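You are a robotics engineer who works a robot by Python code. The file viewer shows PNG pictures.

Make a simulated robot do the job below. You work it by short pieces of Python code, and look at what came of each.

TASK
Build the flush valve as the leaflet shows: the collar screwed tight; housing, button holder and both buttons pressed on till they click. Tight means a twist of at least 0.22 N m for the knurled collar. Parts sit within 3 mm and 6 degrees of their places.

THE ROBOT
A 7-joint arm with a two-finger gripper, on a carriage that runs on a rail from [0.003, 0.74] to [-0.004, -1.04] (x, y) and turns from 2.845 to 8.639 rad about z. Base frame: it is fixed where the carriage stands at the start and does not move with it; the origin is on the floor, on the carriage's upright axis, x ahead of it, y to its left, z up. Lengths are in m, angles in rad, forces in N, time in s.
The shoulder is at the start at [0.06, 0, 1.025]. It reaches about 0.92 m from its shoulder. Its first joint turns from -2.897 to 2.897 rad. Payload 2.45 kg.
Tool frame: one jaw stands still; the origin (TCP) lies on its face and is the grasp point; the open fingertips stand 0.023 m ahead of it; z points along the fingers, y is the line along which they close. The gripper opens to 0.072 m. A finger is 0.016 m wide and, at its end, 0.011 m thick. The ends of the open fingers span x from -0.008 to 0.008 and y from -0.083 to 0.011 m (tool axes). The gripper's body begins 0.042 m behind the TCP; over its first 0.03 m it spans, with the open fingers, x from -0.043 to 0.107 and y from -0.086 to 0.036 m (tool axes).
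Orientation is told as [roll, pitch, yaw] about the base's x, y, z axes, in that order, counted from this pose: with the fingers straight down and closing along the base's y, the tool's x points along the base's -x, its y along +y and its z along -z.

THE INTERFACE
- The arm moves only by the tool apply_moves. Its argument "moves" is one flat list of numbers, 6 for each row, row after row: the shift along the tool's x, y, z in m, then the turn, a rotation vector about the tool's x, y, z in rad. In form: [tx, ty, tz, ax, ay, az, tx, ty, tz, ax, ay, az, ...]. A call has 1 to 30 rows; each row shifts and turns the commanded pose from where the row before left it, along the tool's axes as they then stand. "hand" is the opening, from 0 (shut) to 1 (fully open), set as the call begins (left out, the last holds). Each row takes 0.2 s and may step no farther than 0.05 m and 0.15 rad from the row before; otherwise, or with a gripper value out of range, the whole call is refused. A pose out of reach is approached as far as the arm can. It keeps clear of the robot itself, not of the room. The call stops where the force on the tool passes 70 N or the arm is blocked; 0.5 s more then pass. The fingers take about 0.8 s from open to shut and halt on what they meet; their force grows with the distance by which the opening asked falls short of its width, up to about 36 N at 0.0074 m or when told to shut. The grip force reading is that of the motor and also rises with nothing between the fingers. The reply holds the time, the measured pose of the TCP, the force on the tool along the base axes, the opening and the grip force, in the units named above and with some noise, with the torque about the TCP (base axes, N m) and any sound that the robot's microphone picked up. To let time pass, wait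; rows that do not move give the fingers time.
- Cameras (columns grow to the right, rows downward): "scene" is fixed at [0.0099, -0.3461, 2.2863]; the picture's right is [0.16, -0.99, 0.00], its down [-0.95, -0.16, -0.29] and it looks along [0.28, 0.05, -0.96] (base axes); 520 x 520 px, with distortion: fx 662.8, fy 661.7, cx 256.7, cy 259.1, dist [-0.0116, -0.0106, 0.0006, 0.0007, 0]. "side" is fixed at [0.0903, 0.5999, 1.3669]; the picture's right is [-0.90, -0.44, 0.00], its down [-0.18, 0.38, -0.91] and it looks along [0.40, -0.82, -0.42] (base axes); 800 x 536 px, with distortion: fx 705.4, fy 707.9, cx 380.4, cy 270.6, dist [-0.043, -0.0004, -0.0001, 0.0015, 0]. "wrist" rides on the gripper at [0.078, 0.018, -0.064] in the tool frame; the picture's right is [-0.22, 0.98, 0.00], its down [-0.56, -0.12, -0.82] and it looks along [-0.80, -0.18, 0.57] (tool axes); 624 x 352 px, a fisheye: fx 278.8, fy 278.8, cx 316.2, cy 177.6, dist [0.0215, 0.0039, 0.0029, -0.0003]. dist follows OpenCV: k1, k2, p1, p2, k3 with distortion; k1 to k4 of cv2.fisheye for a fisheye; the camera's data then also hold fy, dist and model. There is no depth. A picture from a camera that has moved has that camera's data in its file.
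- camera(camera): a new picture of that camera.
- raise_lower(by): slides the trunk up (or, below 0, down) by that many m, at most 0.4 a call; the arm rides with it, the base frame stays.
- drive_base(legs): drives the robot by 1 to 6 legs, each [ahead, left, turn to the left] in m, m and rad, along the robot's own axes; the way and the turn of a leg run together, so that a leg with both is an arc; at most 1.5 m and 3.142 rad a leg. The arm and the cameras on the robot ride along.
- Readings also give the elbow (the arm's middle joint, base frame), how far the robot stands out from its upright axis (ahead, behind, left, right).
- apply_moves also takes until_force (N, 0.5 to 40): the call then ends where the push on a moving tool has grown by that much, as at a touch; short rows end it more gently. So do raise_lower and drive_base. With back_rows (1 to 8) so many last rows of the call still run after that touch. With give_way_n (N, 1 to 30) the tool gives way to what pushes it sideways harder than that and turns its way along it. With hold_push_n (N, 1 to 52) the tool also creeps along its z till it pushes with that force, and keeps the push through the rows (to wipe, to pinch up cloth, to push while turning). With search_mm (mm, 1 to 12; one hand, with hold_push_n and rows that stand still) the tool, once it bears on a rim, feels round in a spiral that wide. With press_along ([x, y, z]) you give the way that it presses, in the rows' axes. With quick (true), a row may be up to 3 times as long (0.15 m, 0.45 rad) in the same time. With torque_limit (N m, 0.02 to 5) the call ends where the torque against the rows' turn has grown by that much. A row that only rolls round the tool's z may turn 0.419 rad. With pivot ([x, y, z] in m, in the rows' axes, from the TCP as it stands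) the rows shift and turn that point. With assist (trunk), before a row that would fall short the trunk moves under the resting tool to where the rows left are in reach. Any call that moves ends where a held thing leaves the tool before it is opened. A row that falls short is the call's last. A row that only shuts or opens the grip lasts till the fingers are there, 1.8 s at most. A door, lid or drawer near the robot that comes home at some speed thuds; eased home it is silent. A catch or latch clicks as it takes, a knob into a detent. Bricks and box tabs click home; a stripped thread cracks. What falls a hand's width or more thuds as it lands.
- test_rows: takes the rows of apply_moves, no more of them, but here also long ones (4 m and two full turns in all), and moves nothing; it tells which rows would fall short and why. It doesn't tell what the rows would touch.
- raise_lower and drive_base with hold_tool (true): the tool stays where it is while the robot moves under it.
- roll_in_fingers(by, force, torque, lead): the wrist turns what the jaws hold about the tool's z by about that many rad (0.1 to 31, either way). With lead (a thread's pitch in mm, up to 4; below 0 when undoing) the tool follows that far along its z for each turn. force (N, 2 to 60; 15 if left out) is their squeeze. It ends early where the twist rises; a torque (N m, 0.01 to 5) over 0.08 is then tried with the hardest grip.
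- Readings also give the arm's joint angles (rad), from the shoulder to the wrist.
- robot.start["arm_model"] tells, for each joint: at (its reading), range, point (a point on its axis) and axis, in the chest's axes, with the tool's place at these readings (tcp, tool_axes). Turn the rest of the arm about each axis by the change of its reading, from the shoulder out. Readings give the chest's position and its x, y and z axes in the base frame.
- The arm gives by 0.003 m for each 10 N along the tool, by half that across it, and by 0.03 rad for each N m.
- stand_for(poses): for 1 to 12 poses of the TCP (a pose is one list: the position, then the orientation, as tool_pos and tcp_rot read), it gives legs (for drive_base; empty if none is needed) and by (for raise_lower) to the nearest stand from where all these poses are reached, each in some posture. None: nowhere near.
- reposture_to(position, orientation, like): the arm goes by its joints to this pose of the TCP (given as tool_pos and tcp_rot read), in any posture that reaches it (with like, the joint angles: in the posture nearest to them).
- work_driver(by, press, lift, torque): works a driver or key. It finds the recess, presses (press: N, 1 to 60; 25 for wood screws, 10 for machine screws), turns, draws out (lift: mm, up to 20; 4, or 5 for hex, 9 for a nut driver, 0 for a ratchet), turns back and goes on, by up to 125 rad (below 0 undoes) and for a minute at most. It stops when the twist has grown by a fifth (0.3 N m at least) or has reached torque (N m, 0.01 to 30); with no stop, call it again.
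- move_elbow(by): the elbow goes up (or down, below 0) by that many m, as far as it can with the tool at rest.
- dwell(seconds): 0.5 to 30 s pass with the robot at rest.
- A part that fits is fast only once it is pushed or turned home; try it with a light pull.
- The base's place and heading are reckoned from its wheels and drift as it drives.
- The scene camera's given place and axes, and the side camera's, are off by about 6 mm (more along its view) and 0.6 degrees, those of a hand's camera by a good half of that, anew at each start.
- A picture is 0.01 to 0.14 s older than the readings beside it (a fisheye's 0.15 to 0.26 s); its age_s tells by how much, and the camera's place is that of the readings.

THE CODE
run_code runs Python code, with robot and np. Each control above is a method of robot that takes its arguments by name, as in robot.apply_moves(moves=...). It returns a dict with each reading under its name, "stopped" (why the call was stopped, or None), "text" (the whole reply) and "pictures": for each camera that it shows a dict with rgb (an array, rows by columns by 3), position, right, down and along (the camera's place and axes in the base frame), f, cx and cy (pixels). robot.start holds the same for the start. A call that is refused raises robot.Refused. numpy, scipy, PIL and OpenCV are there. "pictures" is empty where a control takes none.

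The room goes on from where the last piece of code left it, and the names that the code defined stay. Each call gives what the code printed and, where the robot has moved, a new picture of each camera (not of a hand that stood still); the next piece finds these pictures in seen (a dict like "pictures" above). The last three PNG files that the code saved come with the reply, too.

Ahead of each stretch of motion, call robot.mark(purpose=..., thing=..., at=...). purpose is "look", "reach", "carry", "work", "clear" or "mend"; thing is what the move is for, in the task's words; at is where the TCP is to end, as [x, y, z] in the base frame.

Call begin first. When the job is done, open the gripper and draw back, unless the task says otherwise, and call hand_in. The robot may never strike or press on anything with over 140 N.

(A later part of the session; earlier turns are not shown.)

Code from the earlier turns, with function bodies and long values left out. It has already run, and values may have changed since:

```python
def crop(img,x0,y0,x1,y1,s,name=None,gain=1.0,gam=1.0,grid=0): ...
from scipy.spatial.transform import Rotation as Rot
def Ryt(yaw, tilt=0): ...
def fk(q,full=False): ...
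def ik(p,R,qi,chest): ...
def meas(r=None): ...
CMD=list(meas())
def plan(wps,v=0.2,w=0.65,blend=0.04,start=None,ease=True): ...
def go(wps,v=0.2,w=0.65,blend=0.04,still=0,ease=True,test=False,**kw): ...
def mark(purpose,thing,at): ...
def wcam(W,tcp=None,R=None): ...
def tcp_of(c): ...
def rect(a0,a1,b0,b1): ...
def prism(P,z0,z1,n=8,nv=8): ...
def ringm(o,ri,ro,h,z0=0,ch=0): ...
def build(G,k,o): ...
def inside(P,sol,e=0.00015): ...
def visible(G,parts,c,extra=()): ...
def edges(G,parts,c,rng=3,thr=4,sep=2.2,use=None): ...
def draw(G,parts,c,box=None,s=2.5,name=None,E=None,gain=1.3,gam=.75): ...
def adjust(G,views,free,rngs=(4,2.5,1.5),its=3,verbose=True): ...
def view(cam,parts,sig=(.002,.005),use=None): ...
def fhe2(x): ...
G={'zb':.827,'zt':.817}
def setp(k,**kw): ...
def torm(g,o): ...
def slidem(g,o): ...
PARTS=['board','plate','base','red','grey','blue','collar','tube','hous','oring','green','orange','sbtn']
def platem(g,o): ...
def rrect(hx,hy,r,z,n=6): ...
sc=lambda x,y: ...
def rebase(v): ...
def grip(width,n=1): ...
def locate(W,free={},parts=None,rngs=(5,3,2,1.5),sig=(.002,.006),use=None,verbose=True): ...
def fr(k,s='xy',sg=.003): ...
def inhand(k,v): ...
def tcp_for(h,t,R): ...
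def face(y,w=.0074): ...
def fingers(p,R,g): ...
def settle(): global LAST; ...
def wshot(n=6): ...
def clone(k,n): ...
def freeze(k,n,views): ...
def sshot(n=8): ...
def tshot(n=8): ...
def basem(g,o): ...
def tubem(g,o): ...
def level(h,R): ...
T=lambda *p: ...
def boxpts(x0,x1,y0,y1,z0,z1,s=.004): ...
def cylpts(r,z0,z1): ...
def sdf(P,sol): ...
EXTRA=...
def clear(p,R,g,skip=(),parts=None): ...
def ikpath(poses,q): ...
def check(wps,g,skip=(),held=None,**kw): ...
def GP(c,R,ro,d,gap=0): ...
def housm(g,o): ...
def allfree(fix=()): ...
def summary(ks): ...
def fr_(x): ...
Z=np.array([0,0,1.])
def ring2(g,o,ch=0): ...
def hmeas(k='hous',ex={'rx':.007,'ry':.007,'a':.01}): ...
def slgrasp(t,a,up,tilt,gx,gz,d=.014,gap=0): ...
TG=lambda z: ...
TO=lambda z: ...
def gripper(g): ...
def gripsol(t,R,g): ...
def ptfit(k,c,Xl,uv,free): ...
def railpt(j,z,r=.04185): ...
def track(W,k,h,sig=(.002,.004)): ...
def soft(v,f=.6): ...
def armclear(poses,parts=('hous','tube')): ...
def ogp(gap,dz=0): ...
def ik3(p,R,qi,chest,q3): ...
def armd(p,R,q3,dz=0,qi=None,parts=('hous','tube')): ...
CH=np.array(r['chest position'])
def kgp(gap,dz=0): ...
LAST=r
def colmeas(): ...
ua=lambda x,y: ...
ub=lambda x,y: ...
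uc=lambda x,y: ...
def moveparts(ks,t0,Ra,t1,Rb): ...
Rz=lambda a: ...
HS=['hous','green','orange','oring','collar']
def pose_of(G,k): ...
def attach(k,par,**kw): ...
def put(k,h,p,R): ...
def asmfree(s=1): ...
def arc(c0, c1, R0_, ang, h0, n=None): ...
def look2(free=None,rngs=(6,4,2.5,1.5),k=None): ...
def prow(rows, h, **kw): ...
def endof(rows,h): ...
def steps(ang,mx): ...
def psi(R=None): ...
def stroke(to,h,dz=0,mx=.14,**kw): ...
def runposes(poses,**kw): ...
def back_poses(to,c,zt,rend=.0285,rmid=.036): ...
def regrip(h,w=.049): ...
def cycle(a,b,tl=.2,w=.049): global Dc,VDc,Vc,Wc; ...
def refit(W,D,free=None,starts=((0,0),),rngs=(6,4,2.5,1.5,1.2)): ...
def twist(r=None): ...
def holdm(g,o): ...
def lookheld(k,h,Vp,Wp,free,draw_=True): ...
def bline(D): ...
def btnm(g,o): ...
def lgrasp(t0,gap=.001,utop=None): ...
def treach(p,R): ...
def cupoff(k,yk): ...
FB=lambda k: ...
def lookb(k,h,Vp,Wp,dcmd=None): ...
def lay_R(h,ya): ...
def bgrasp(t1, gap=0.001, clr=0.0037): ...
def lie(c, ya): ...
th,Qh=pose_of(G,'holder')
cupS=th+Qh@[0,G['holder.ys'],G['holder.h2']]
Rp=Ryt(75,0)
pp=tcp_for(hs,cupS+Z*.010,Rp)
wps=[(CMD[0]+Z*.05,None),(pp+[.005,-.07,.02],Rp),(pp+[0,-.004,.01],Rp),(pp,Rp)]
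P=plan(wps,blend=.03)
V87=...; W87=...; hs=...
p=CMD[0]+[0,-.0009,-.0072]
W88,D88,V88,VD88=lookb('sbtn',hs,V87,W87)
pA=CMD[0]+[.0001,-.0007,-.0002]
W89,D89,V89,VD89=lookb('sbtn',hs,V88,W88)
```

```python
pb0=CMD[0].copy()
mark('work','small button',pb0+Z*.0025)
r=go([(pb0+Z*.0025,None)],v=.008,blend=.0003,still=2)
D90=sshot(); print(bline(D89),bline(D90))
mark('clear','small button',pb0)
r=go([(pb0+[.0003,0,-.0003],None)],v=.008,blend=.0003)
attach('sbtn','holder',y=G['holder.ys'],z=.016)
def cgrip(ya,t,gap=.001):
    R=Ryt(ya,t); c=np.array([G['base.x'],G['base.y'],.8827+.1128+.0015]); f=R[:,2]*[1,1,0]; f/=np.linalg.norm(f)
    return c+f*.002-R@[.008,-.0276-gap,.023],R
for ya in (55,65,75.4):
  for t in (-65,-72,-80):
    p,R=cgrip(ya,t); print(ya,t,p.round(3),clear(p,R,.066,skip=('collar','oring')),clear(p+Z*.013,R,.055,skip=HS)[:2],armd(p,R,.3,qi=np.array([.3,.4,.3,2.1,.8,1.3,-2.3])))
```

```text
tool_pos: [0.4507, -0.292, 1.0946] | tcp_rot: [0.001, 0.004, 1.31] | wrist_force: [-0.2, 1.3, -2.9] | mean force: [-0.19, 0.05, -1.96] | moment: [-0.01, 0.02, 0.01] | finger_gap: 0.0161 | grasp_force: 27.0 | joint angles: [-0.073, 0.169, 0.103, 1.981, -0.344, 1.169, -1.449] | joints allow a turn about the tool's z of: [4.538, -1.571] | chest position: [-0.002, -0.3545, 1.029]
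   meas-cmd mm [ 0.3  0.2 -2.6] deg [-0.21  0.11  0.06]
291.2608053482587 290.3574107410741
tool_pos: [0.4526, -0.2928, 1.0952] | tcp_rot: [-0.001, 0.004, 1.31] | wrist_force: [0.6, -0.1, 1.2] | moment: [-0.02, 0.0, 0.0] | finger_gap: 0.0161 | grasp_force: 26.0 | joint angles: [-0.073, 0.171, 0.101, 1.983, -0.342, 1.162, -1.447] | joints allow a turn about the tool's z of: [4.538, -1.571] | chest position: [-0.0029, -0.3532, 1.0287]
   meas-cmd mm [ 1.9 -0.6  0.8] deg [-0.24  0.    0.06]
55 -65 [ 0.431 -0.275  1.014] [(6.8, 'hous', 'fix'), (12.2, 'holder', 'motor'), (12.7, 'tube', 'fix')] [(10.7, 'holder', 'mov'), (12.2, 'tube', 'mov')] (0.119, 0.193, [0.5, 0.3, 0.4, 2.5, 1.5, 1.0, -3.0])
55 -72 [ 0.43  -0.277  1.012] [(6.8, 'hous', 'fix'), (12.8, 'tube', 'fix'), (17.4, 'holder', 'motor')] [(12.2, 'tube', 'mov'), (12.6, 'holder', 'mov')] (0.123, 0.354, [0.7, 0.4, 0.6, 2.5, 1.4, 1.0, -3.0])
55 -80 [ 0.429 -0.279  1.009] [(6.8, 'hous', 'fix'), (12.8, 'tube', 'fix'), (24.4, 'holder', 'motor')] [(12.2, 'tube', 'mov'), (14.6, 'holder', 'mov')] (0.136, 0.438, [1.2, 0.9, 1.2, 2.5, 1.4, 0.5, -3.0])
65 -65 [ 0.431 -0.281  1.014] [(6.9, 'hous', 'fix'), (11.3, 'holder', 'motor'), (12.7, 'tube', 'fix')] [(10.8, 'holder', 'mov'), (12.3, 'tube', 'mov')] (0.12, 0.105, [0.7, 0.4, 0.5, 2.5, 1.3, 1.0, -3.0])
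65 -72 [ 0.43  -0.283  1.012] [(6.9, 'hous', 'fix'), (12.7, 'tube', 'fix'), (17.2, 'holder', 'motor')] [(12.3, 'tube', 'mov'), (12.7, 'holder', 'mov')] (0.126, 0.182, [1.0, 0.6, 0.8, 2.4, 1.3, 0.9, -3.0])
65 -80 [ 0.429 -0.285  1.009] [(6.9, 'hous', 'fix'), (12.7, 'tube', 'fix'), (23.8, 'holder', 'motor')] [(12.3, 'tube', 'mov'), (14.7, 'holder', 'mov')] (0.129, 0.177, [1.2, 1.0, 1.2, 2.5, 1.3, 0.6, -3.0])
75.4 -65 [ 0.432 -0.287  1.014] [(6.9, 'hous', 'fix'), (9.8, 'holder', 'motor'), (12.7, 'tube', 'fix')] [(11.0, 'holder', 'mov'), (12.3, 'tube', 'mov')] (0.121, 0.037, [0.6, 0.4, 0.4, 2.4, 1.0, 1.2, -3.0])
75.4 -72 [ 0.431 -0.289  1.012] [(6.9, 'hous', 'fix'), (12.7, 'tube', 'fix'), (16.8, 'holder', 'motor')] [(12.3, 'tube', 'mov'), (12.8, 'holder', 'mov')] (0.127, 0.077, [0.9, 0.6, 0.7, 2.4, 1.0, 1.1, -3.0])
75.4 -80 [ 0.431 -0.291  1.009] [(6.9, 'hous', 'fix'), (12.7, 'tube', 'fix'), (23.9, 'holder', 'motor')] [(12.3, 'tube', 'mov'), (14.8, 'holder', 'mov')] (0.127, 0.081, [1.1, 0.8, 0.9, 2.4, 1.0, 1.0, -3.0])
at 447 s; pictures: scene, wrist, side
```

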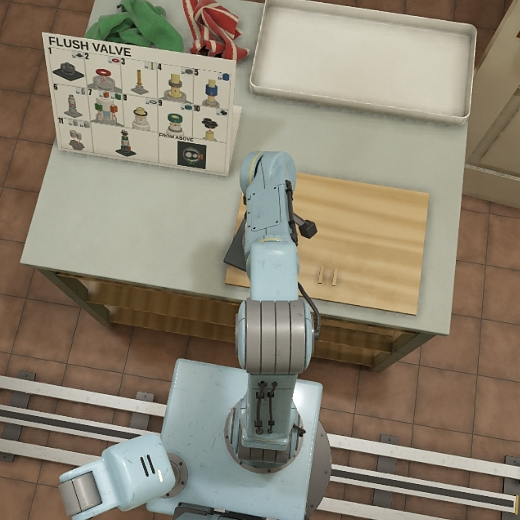

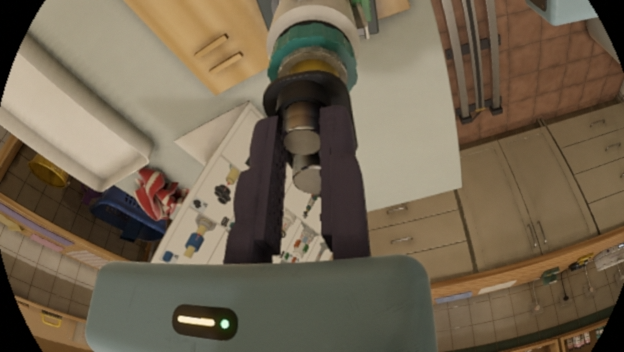

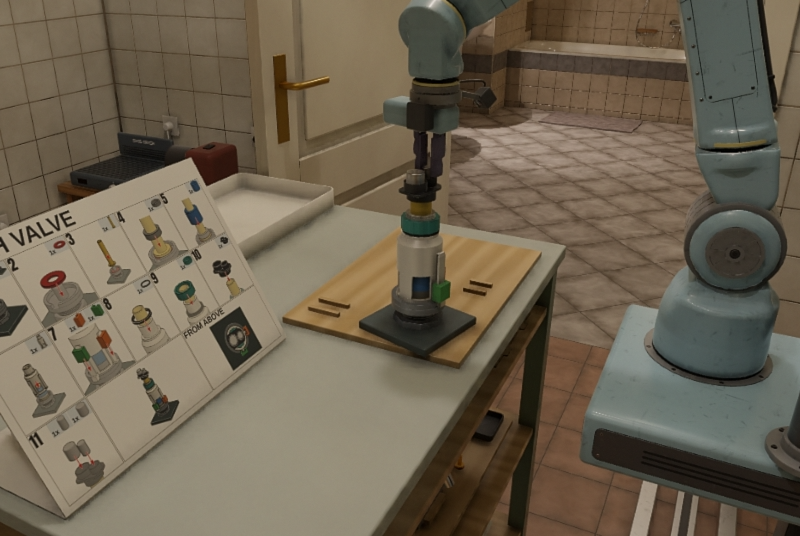

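```python
import inspect
import os
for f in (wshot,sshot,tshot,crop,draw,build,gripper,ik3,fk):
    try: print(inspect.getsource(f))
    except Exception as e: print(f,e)
print({k:round(float(v),4) for k,v in G.items()})
print(PARTS, list(EXTRA))
from PIL import Image
W=wshot(); D=sshot(); T_=tshot()
Image.fromarray(W['rgb']).resize((1248,704)).save('a.png'); Image.fromarray(D['rgb']).resize((1600,1072)).save('b.png'); Image.fromarray(T_['rgb']).resize((1040,1040)).save('c.png')
print(os.listdir('pics')[:10])
```

```text
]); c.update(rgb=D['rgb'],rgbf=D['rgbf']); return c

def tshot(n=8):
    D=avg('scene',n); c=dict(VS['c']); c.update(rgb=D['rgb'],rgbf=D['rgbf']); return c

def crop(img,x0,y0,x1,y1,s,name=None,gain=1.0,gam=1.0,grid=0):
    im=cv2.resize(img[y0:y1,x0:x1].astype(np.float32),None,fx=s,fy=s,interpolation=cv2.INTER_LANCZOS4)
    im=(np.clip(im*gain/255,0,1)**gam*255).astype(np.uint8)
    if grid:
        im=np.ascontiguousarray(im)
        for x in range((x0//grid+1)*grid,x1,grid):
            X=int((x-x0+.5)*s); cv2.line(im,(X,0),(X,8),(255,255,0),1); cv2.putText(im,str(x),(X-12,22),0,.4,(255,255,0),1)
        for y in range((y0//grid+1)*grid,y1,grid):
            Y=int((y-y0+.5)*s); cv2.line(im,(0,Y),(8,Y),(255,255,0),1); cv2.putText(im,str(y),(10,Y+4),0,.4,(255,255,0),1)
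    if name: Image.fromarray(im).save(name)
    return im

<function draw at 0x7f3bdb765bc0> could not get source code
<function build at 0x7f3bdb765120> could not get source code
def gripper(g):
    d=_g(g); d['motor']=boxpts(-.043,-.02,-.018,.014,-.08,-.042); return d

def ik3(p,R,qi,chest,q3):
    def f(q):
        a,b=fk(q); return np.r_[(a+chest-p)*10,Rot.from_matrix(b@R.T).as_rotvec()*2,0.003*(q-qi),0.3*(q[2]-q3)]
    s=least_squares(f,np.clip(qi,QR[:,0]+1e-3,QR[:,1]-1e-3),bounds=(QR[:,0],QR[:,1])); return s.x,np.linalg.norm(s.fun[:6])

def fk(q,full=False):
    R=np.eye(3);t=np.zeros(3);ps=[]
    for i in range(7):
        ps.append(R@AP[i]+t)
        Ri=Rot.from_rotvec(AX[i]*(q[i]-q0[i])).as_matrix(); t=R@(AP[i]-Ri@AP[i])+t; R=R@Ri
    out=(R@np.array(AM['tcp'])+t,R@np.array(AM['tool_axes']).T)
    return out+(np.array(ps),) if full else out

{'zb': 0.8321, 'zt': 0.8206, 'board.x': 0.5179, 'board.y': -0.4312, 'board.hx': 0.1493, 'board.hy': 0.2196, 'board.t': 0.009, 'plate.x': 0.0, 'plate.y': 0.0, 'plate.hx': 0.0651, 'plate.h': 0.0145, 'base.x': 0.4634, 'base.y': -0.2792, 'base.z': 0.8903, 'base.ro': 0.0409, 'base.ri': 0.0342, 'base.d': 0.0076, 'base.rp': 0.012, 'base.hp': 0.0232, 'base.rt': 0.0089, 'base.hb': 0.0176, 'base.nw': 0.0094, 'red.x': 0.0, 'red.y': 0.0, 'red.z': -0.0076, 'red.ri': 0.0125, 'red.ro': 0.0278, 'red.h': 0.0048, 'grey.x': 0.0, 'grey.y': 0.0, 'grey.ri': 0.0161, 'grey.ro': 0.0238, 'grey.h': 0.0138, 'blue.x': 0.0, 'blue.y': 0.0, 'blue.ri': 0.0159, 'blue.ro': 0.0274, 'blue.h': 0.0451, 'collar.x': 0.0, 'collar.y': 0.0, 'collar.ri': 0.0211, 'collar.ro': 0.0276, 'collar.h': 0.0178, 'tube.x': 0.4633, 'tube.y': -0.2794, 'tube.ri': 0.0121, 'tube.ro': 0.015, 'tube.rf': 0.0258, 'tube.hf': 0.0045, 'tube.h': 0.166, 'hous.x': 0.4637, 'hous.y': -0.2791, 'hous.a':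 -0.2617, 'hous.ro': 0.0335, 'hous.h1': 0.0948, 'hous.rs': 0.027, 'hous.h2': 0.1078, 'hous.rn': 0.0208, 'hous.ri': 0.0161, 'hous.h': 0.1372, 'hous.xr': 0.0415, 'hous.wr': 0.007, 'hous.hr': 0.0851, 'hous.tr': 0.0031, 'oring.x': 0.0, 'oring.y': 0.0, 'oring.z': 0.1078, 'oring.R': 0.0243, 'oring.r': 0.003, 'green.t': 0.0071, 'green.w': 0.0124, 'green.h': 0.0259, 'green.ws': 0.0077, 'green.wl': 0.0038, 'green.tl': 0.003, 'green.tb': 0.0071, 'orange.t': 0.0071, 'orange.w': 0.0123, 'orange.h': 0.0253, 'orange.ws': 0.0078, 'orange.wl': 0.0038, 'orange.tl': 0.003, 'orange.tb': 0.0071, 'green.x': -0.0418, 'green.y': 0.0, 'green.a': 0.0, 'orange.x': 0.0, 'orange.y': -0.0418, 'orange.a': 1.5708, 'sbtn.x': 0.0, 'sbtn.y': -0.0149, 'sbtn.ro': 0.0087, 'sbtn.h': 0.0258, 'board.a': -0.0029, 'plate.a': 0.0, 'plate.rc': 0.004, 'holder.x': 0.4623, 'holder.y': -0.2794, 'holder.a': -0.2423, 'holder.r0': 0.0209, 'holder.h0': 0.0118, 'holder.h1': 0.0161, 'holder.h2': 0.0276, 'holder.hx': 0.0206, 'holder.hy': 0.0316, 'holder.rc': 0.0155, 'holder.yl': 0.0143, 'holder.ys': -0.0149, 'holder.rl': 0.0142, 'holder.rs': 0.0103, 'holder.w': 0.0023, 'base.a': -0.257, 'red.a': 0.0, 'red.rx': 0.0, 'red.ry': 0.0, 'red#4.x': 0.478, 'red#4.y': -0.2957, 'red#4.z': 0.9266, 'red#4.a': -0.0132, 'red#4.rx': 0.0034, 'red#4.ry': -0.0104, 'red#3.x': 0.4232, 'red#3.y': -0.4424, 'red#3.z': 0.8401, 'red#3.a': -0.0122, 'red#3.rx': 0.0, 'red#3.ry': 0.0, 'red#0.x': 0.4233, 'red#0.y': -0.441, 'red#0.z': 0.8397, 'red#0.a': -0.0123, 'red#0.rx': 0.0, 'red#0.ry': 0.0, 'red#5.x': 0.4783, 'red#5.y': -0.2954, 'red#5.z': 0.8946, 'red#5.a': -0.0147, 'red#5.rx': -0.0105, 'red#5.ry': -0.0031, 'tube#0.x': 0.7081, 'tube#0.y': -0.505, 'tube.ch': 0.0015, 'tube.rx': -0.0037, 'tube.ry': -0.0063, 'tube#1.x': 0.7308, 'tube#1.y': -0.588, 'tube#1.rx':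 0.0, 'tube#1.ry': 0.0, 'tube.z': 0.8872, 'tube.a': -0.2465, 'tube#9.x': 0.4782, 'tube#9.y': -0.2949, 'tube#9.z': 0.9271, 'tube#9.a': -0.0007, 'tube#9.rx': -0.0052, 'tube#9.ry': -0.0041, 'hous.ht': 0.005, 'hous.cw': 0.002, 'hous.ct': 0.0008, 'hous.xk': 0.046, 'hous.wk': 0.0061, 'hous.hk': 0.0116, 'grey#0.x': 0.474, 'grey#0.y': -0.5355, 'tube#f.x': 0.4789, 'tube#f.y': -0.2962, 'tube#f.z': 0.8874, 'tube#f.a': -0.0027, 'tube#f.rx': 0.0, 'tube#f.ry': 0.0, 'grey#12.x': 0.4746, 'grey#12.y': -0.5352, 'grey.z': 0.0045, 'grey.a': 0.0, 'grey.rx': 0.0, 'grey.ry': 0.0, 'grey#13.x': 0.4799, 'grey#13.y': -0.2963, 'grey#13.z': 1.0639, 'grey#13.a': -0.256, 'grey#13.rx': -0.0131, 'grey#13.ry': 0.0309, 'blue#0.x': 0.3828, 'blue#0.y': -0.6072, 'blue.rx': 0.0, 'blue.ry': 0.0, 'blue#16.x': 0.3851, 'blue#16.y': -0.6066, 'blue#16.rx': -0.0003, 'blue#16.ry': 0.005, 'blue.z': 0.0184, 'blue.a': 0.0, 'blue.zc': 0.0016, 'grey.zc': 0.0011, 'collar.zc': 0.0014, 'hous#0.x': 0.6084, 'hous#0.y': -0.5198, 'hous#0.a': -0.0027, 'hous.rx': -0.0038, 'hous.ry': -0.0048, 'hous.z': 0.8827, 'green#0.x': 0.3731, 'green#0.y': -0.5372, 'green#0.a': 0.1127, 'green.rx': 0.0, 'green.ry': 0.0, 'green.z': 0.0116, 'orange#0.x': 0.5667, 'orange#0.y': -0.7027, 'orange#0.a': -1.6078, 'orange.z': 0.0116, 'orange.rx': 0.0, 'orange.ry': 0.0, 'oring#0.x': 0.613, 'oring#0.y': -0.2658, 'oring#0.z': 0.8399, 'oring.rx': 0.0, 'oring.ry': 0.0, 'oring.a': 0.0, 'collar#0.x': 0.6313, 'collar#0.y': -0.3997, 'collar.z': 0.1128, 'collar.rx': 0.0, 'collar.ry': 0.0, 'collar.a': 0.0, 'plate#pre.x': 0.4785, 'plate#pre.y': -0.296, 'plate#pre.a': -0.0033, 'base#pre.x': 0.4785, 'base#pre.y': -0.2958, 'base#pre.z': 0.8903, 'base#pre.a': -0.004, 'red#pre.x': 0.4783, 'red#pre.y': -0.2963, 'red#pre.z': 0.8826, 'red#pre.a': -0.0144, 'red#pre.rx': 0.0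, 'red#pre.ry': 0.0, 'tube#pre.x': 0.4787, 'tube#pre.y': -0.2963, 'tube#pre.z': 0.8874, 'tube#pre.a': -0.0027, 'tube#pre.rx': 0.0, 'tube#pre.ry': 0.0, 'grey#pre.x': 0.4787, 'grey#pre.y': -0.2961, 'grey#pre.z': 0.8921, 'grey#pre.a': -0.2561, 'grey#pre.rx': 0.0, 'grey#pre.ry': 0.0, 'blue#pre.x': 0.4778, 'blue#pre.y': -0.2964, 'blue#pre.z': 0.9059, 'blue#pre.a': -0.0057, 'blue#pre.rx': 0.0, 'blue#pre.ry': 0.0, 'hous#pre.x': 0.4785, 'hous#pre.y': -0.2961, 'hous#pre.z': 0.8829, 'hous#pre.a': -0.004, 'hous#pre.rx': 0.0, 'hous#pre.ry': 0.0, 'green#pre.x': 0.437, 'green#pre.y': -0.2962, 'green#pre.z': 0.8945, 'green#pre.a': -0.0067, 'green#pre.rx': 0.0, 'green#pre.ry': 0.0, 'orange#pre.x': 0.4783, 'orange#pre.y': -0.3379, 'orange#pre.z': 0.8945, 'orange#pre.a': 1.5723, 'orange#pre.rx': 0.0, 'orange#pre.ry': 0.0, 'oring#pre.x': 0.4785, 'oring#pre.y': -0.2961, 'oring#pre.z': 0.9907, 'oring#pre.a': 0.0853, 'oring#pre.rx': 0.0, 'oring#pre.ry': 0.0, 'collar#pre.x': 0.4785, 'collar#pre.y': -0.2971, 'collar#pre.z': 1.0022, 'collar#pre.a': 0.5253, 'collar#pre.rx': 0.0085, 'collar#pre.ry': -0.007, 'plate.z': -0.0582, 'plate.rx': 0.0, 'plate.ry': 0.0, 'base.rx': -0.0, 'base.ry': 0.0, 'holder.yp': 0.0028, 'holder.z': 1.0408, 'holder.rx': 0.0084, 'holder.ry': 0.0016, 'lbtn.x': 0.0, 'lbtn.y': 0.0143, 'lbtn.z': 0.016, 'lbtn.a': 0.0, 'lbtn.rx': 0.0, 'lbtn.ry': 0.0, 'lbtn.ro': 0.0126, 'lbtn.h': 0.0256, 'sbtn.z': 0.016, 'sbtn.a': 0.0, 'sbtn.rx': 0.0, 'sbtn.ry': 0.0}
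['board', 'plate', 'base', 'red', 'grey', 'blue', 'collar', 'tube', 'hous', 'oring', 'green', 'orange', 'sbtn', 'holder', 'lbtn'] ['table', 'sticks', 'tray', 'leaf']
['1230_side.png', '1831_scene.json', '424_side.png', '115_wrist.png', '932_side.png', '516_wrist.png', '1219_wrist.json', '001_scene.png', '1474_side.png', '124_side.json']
at 448 s; pictures: scene, wrist, side, a.png, b.png, c.png
```

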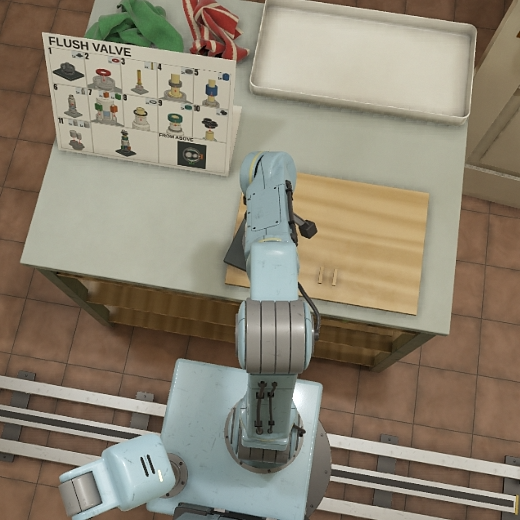

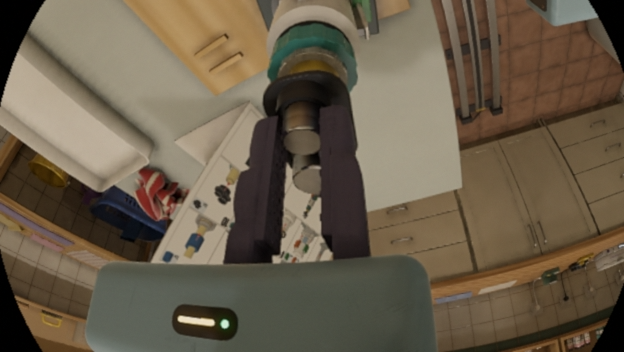

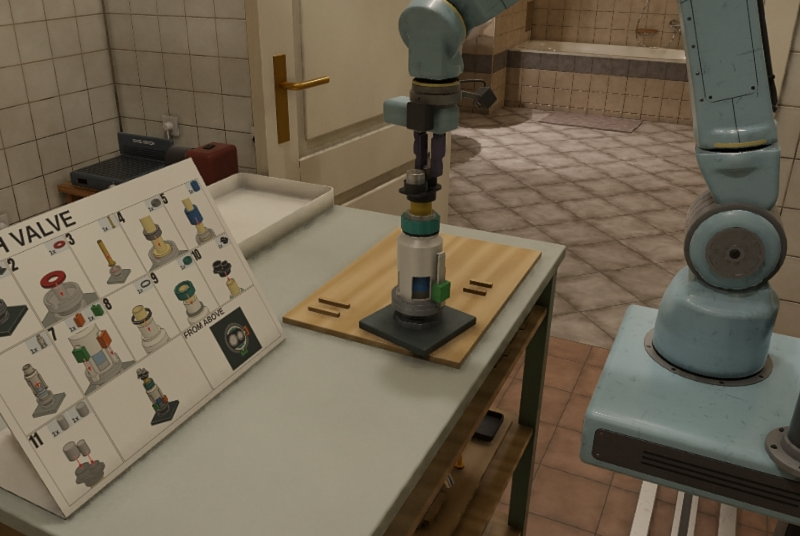

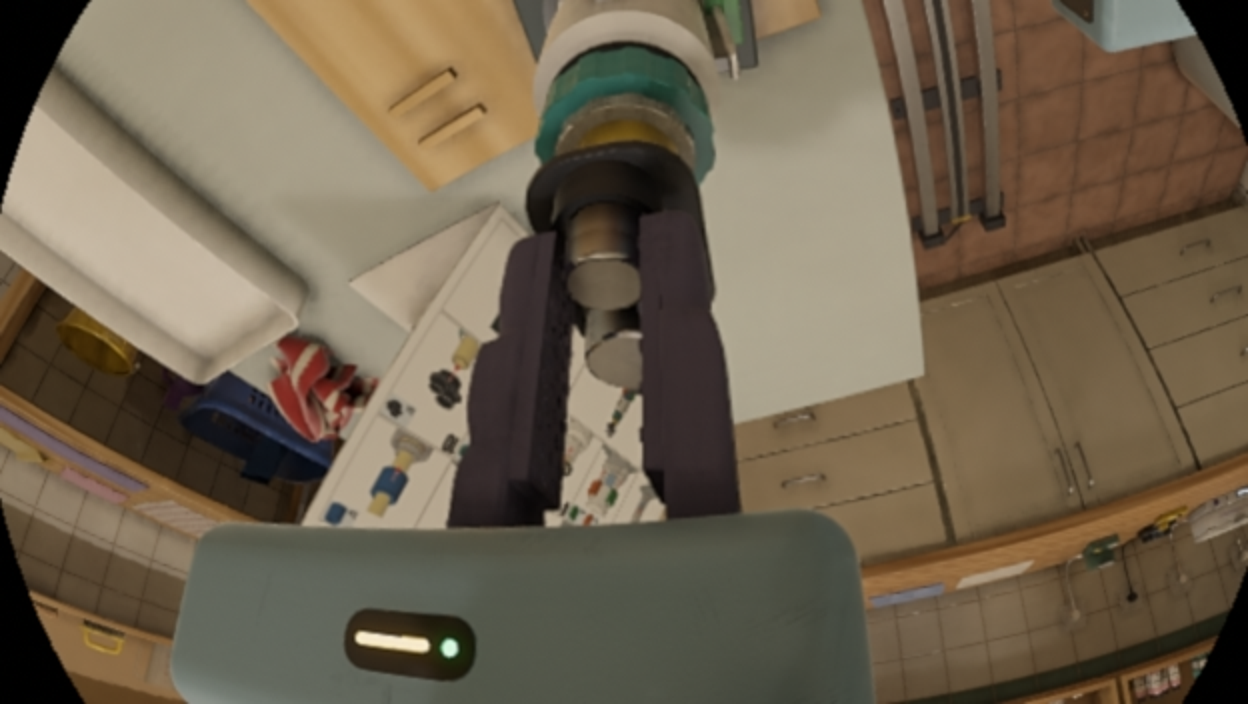

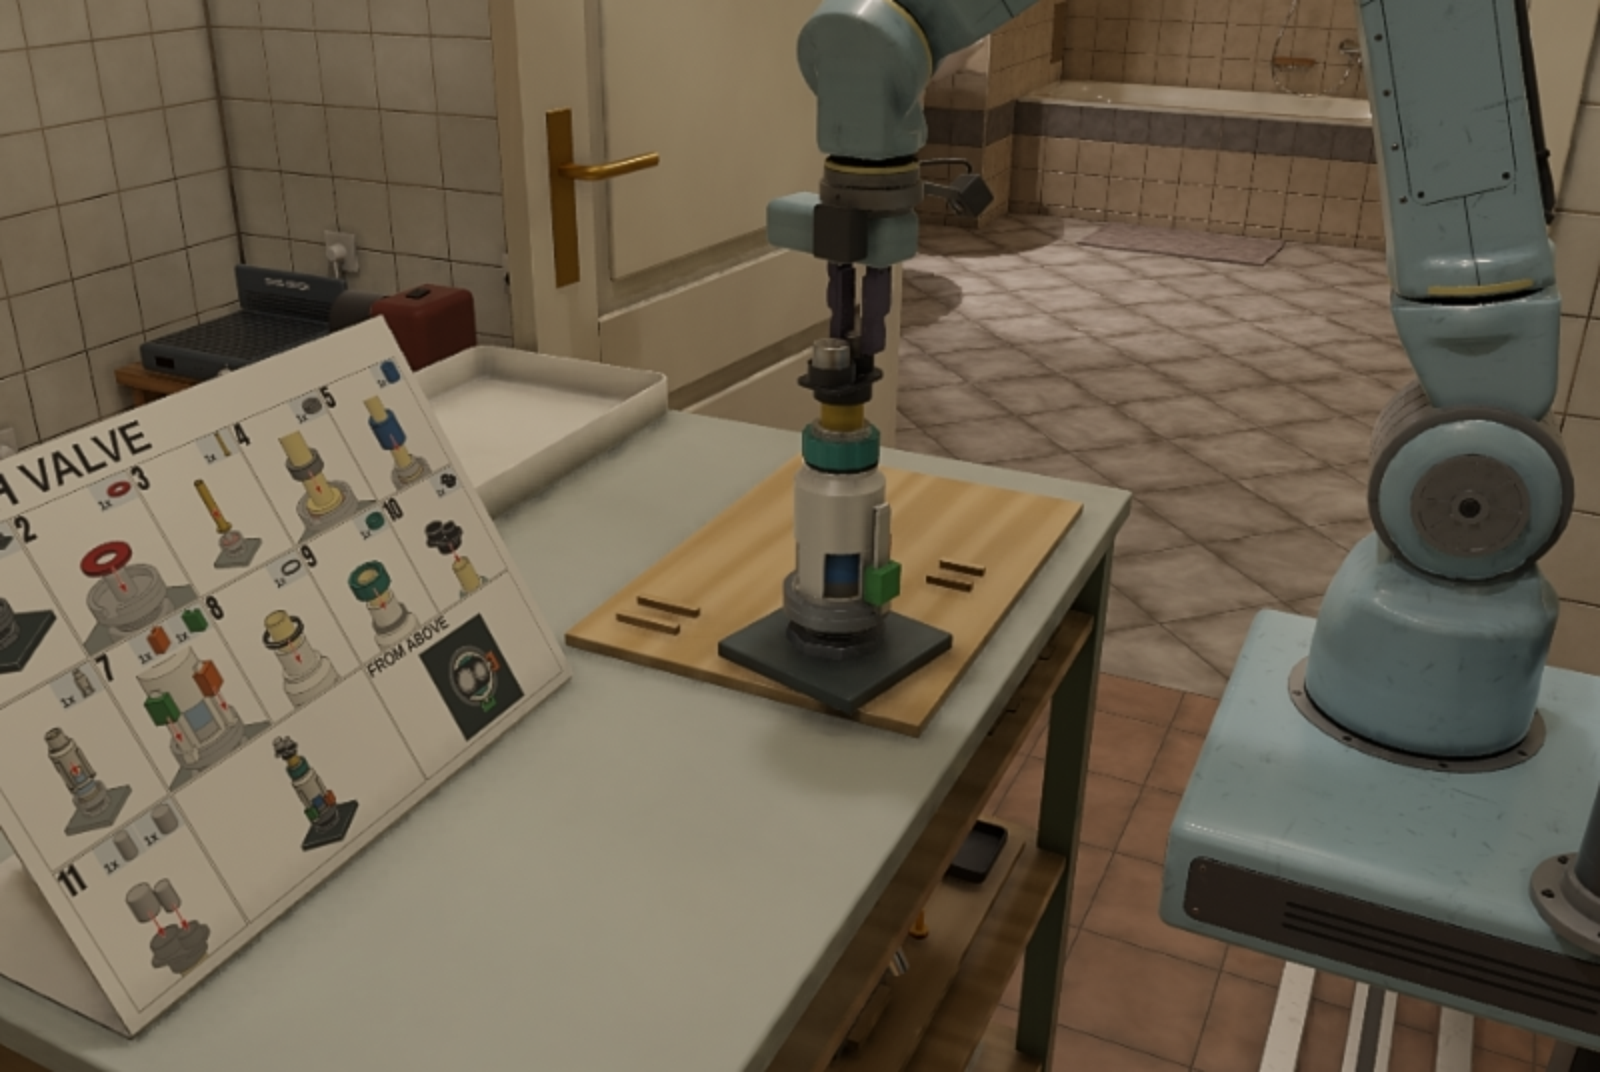

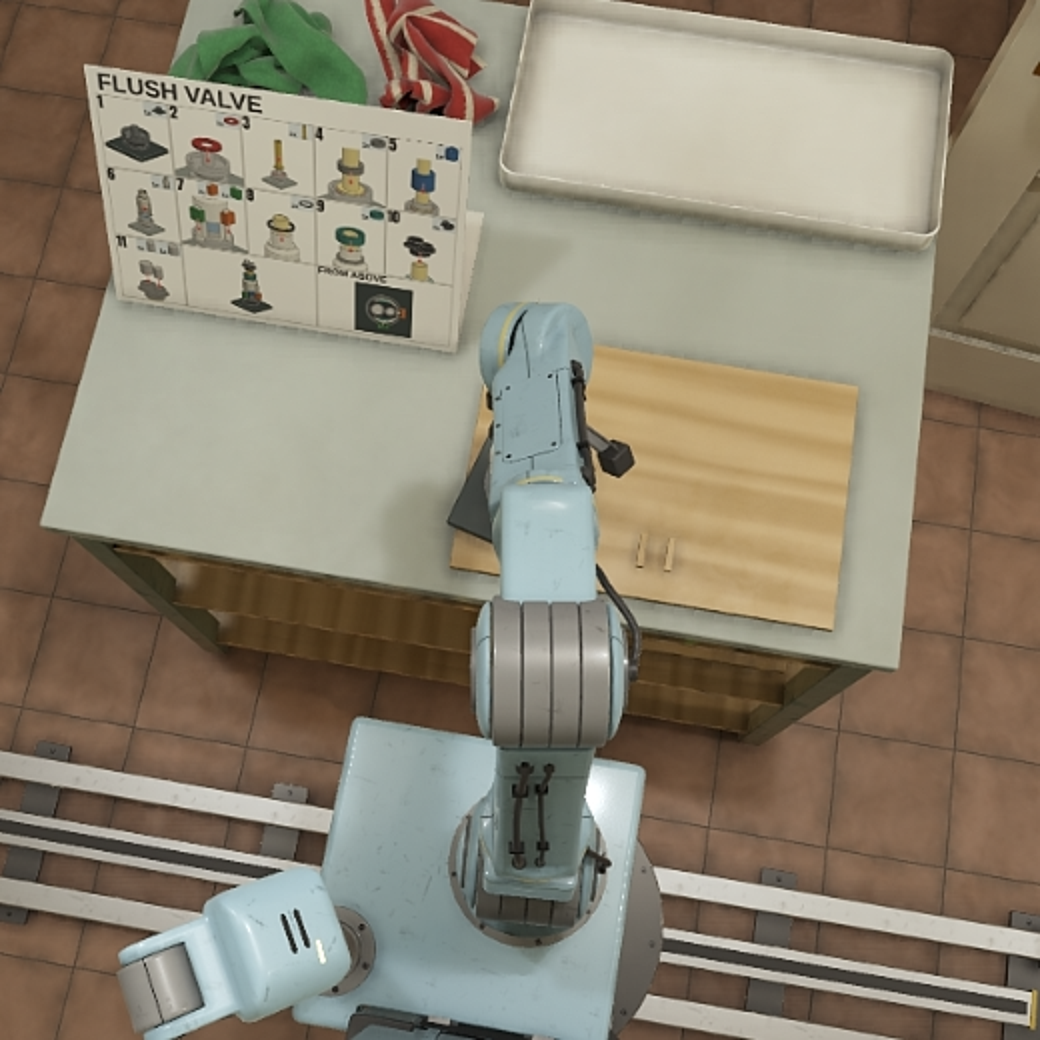

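```python
a=G['base.a']; ex=np.array([np.cos(a),np.sin(a),0]); ey=np.array([-np.sin(a),np.cos(a),0]); C0=np.array([G['base.x'],G['base.y'],0])
S=build(G,'hous',Z)[1]
# probe the rail section in my model
for r in np.arange(.032,.048,.001):
    P=np.array([C0-ey*r+ex*u+Z*.945 for u in np.arange(-.009,.0091,.001)])
    print(round(r*1e3), ''.join('#' if d<0 else '.' for d in sdf(P,S)))
def rgrip(t=-35,gap=.003,zl=.9275,rc=.0355):
    a=G['base.a']; ex=np.array([np.cos(a),np.sin(a),0]); ey=np.array([-np.sin(a),np.cos(a),0]); C0=np.array([G['base.x'],G['base.y'],0])
    R=Ryt(np.degrees(a)+90,t)
    corner=C0-ey*rc-ex*(G['hous.wr']+gap)+Z*(zl+.016*np.sin(np.radians(-t)))
    return corner-R@[-.008,0,.023],R
print('CH',CH)
for t in (-30,-35,-40):
    p,R=rgrip(t); print(t,p.round(4),clear(p,R,.024),ik(p,R,np.array(LAST['joint angles']),np.array(LAST['chest position']))[0].round(2))
    print(clear(p,R,.024,skip=('hous','orange')))
crop(D['rgbf'],380,160,470,335,6,'a.png',gain=1.4,grid=10);
```

```text
32 ##################.
33 ......#######......
34 .......####........
35 .......####........
36 .......####........
37 .......####........
38 .......####........
39 ..##############...
40 ..##############...
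41 ..##############...
42 ...................
43 ...................
44 ...................
45 ...................
46 ...................
47 ...................
CH [-0.0015 -0.3546  1.0258]
-30 [ 0.4399 -0.3288  0.9514] [(2.8, 'hous', 'fix'), (7.9, 'orange', 'fix'), (9.3, 'blue', 'fix')] [ 0.26  0.41  0.11  2.31  0.77  0.7  -2.5 ]
[(9.3, 'blue', 'fix'), (10.6, 'collar', 'motor'), (18.2, 'oring', 'motor')]
-35 [ 0.4396 -0.33    0.9509] [(2.8, 'hous', 'fix'), (7.9, 'orange', 'fix'), (9.3, 'blue', 'fix')] [ 0.29  0.43  0.09  2.31  0.86  0.78 -2.67]
[(9.3, 'blue', 'fix'), (17.0, 'collar', 'motor'), (21.7, 'tube', 'fix')]
-40 [ 0.4393 -0.3312  0.9503] [(2.8, 'hous', 'fix'), (7.9, 'orange', 'fix'), (9.3, 'blue', 'fix')] [ 0.31  0.45  0.07  2.32  0.92  0.87 -2.81]
[(9.3, 'blue', 'fix'), (21.7, 'tube', 'fix'), (23.4, 'collar', 'motor')]
at 448 s; pictures: a.png
```

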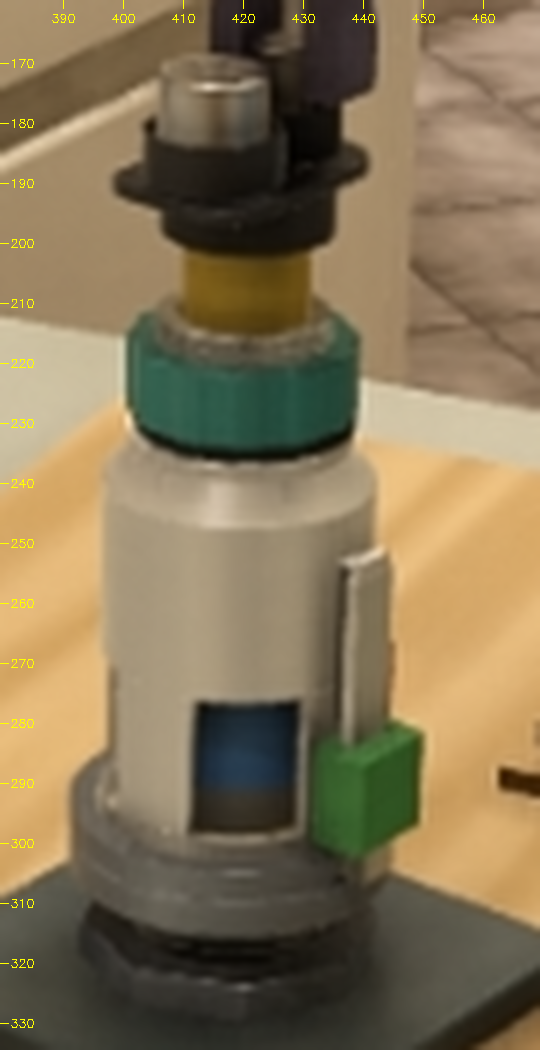

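```python
pg,Rg=rgrip(-32,gap=.005,zl=.929,rc=.0355)
R1=CMD[1]; p1=CMD[0]+R1[:,1]*.003
pre=pg-ey*.018+Z*.012
wps=[(p1+Z*.020-ey*.004,R1),(p1+Z*.018-ey*.05,Ryt(75.2,-12)),(np.r_[pre[:2],1.04]-ey*.012,Ryt(75.3,-27)),(pre,Rg)]
check(wps,.026,v=.15,w=.5,blend=.015)
for i,(p,R) in enumerate(plan(wps,v=.15,w=.5,blend=.015)): print(i,p.round(4),clear(p,R,.026))
go(wps,v=.15,w=.5,blend=.015,test=True)
for q3 in (-.6,0,.6): print(armd(pg,Rg,q3,parts=('hous','holder','lbtn','sbtn')))
```

```text
[('sbtn', (0.7, 'fix', 0)), ('holder', (10.2, 'fix', 0)), ('lbtn', (11.8, 'fix', 0)), ('hous', (13.2, 'fix', 9)), ('blue', (27.3, 'fix', 9))]
0 [ 0.4493 -0.2933  1.1016] [(0.7, 'sbtn', 'fix'), (10.2, 'holder', 'fix'), (11.8, 'lbtn', 'fix')]
1 [ 0.4451 -0.3023  1.1132] [(8.7, 'sbtn', 'fix'), (22.0, 'holder', 'fix'), (22.7, 'lbtn', 'fix')]
2 [ 0.4395 -0.3229  1.1132] [(18.5, 'sbtn', 'fix'), (26.0, 'holder', 'fix'), (40.6, 'lbtn', 'fix')]
3 [ 0.435  -0.3403  1.1054] [(30.7, 'sbtn', 'fix'), (31.5, 'holder', 'fix'), (51.5, 'tube', 'fix')]
4 [ 0.4329 -0.348   1.0795] [(30.2, 'holder', 'fix'), (36.5, 'sbtn', 'fix'), (46.2, 'tube', 'fix')]
5 [ 0.4311 -0.3547  1.0521] [(39.5, 'holder', 'fix'), (43.8, 'collar', 'fix'), (44.0, 'sbtn', 'motor')]
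6 [ 0.4309 -0.3553  1.0236] [(37.7, 'holder', 'motor'), (37.9, 'collar', 'fix'), (39.3, 'sbtn', 'motor')]
7 [ 0.4321 -0.3507  0.9941] [(22.1, 'hous', 'fix'), (31.6, 'holder', 'motor'), (36.6, 'oring', 'fix')]
8 [ 0.433  -0.3473  0.9721] [(14.4, 'hous', 'fix'), (29.6, 'blue', 'fix'), (34.7, 'orange', 'mov')]
9 [ 0.4333 -0.3462  0.9647] [(13.2, 'hous', 'fix'), (27.3, 'blue', 'fix'), (27.8, 'orange', 'mov')]
10 every row is in reach
(0.079, 0.0, [-0.3, 0.5, -0.6, 2.3, 0.9, 1.0, -2.8])
(0.079, 0.0, [0.2, 0.4, 0.0, 2.3, 0.8, 0.8, -2.6])
(0.079, 0.0, [0.7, 0.5, 0.6, 2.3, 0.6, 0.5, -2.2])
at 448 s; pictures: scene, wrist, side
```

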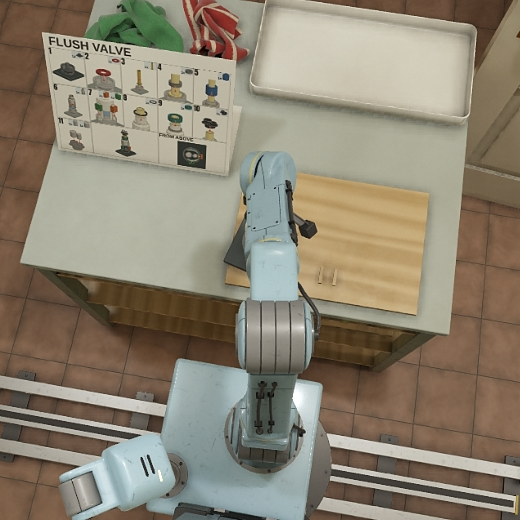

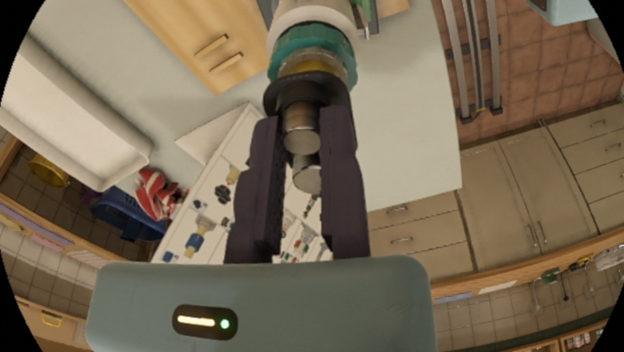

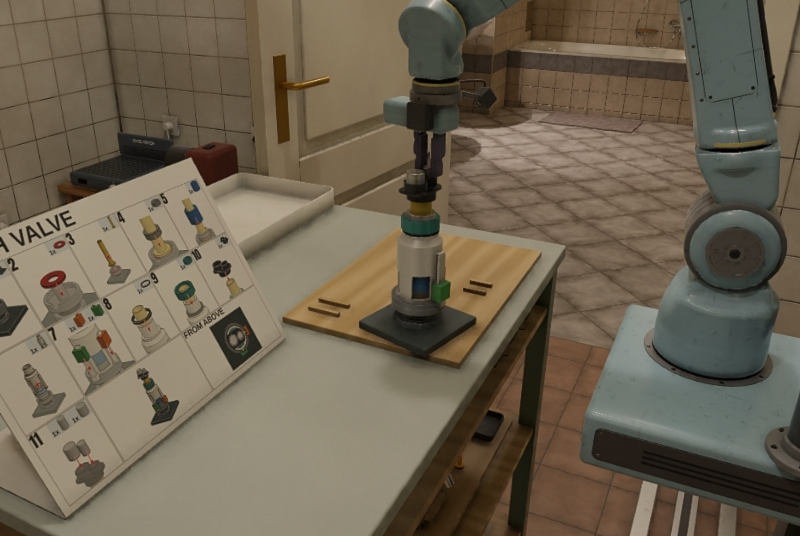

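```python
mark('clear','small button',p1+Z*.02)
r=runposes([(CMD[0]+CMD[1][:,1]*.0007,CMD[1])],hand=.027/.072)
P=plan([(p1+Z*.003,R1)]+wps,v=.15,w=.5,blend=.012)
P=[(p1+Z*.001,R1)]+P
mark('mend','housing',pre)
r=runposes(P)
W,D,V,VD=look2()
print({k:round(float(G[k]),4) for k in G if k.split('.')[0] in('hous','base','holder','tube') and k.split('.')[1] in('x','y','z','a','rx','ry')},bline(D))
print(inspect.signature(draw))
Image.fromarray(W['rgb']).resize((1248,704)).save('a.png')
```

```text
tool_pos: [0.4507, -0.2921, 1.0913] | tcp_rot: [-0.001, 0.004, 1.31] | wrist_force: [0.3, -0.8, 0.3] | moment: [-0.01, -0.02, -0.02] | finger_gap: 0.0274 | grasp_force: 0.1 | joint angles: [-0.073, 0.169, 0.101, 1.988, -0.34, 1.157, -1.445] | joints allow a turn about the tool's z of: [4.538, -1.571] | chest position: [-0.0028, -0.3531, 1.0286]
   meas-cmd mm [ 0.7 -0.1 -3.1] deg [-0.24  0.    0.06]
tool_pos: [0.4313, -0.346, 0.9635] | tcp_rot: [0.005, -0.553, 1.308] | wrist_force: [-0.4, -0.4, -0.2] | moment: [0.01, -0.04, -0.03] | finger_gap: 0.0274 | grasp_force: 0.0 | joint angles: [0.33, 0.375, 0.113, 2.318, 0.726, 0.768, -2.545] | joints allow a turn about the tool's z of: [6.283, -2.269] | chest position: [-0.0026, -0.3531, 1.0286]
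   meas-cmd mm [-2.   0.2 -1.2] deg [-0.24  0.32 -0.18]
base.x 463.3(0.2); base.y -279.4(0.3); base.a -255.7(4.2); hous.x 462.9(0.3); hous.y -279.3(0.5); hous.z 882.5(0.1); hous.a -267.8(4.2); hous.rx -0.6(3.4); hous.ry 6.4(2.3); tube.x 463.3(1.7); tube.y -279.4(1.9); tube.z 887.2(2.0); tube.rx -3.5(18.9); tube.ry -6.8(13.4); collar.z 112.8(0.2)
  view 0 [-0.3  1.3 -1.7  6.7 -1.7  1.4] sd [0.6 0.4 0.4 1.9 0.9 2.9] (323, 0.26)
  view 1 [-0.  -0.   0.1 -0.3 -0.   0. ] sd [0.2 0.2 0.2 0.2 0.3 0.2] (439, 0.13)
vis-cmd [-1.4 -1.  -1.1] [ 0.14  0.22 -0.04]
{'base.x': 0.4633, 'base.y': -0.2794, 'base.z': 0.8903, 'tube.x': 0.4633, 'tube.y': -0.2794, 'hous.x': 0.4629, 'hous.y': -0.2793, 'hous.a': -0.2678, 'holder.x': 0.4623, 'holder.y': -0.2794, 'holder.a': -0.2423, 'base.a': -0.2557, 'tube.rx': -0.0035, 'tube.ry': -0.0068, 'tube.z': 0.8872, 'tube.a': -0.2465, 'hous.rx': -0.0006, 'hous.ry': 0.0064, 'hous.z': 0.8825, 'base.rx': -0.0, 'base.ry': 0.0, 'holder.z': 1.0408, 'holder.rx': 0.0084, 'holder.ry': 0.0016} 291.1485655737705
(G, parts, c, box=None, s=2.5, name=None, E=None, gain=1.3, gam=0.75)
at 451 s; pictures: scene, wrist, side, a.png
```

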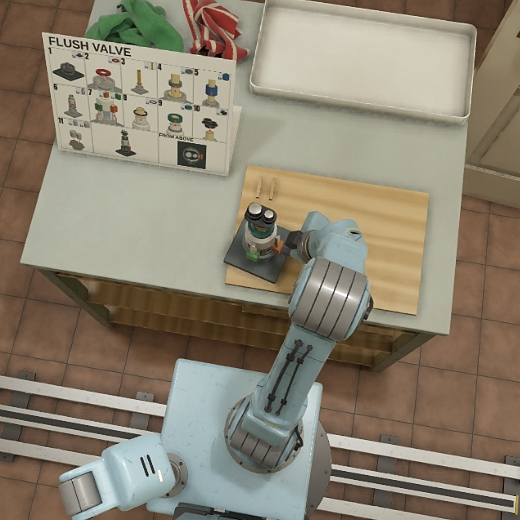

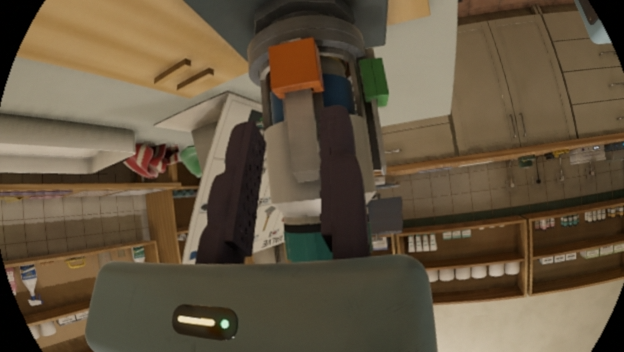

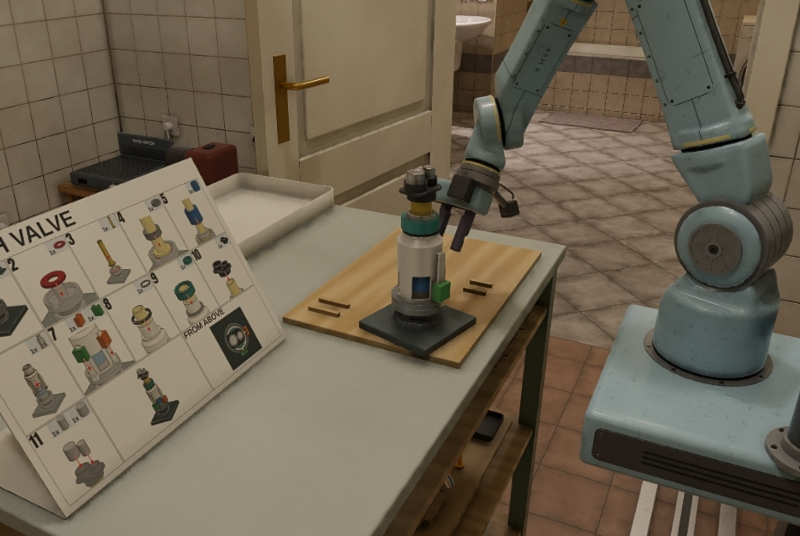

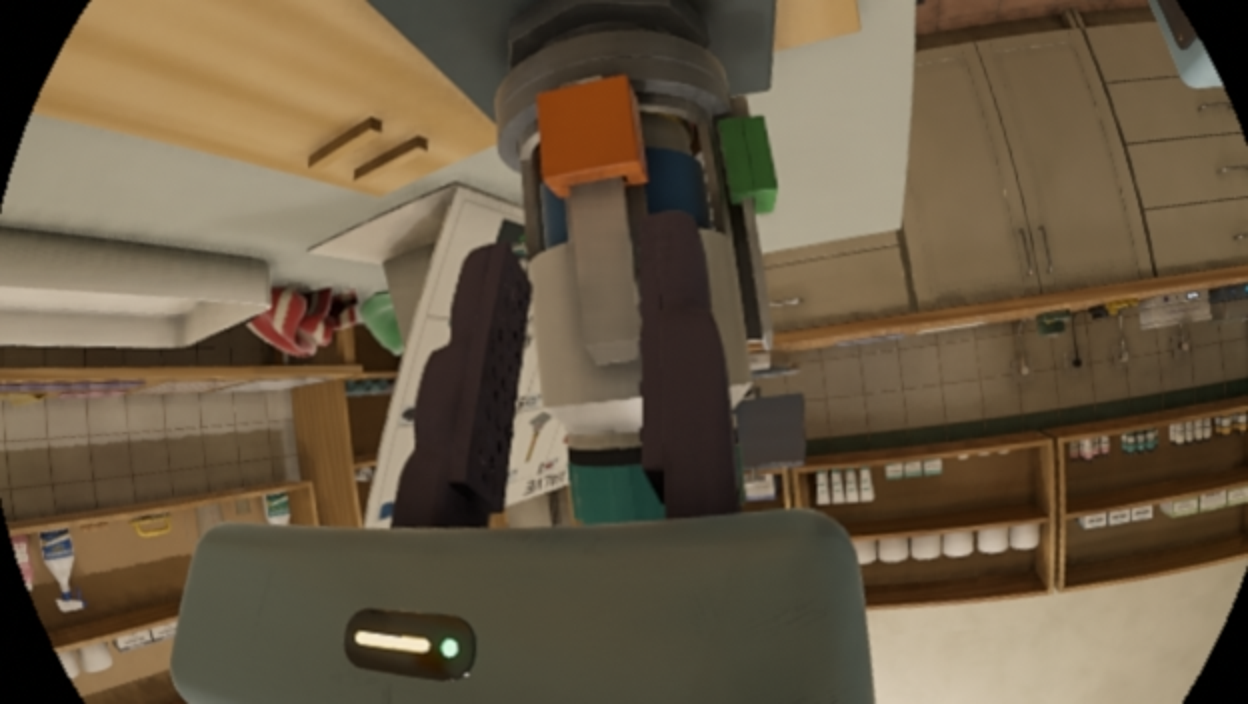

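```python
draw(G,['hous','orange','green','base'],V['c'],(230,0,410,270),4,'a.png')
def railtool(V):
    p,R=tcp_of(V['c']); o,Rh=pose_of(G,'hous') if 'G' in inspect.signature(pose_of).parameters else pose_of('hous')
    for zl in (.0375,.05,.06,.0851):
        print(zl,[((R.T@(o+Rh@[s*.007,-.040,zl]-p))*1e3).round(1).tolist() for s in(-1,1)])
    print(clear(p,R,LAST['finger_gap']))
railtool(V)
```

```text
(G, k)
0.0375 [[-5.5, -5.7, 54.7], [-5.3, -19.7, 54.6]]
0.05 [[-12.1, -5.7, 44.1], [-12.0, -19.7, 44.1]]
0.06 [[-17.5, -5.7, 35.7], [-17.3, -19.7, 35.6]]
0.0851 [[-30.8, -5.8, 14.4], [-30.7, -19.8, 14.4]]
[(14.4, 'hous', 'fix'), (27.5, 'orange', 'fix'), (28.7, 'blue', 'fix')]
at 451 s; pictures: a.png
```

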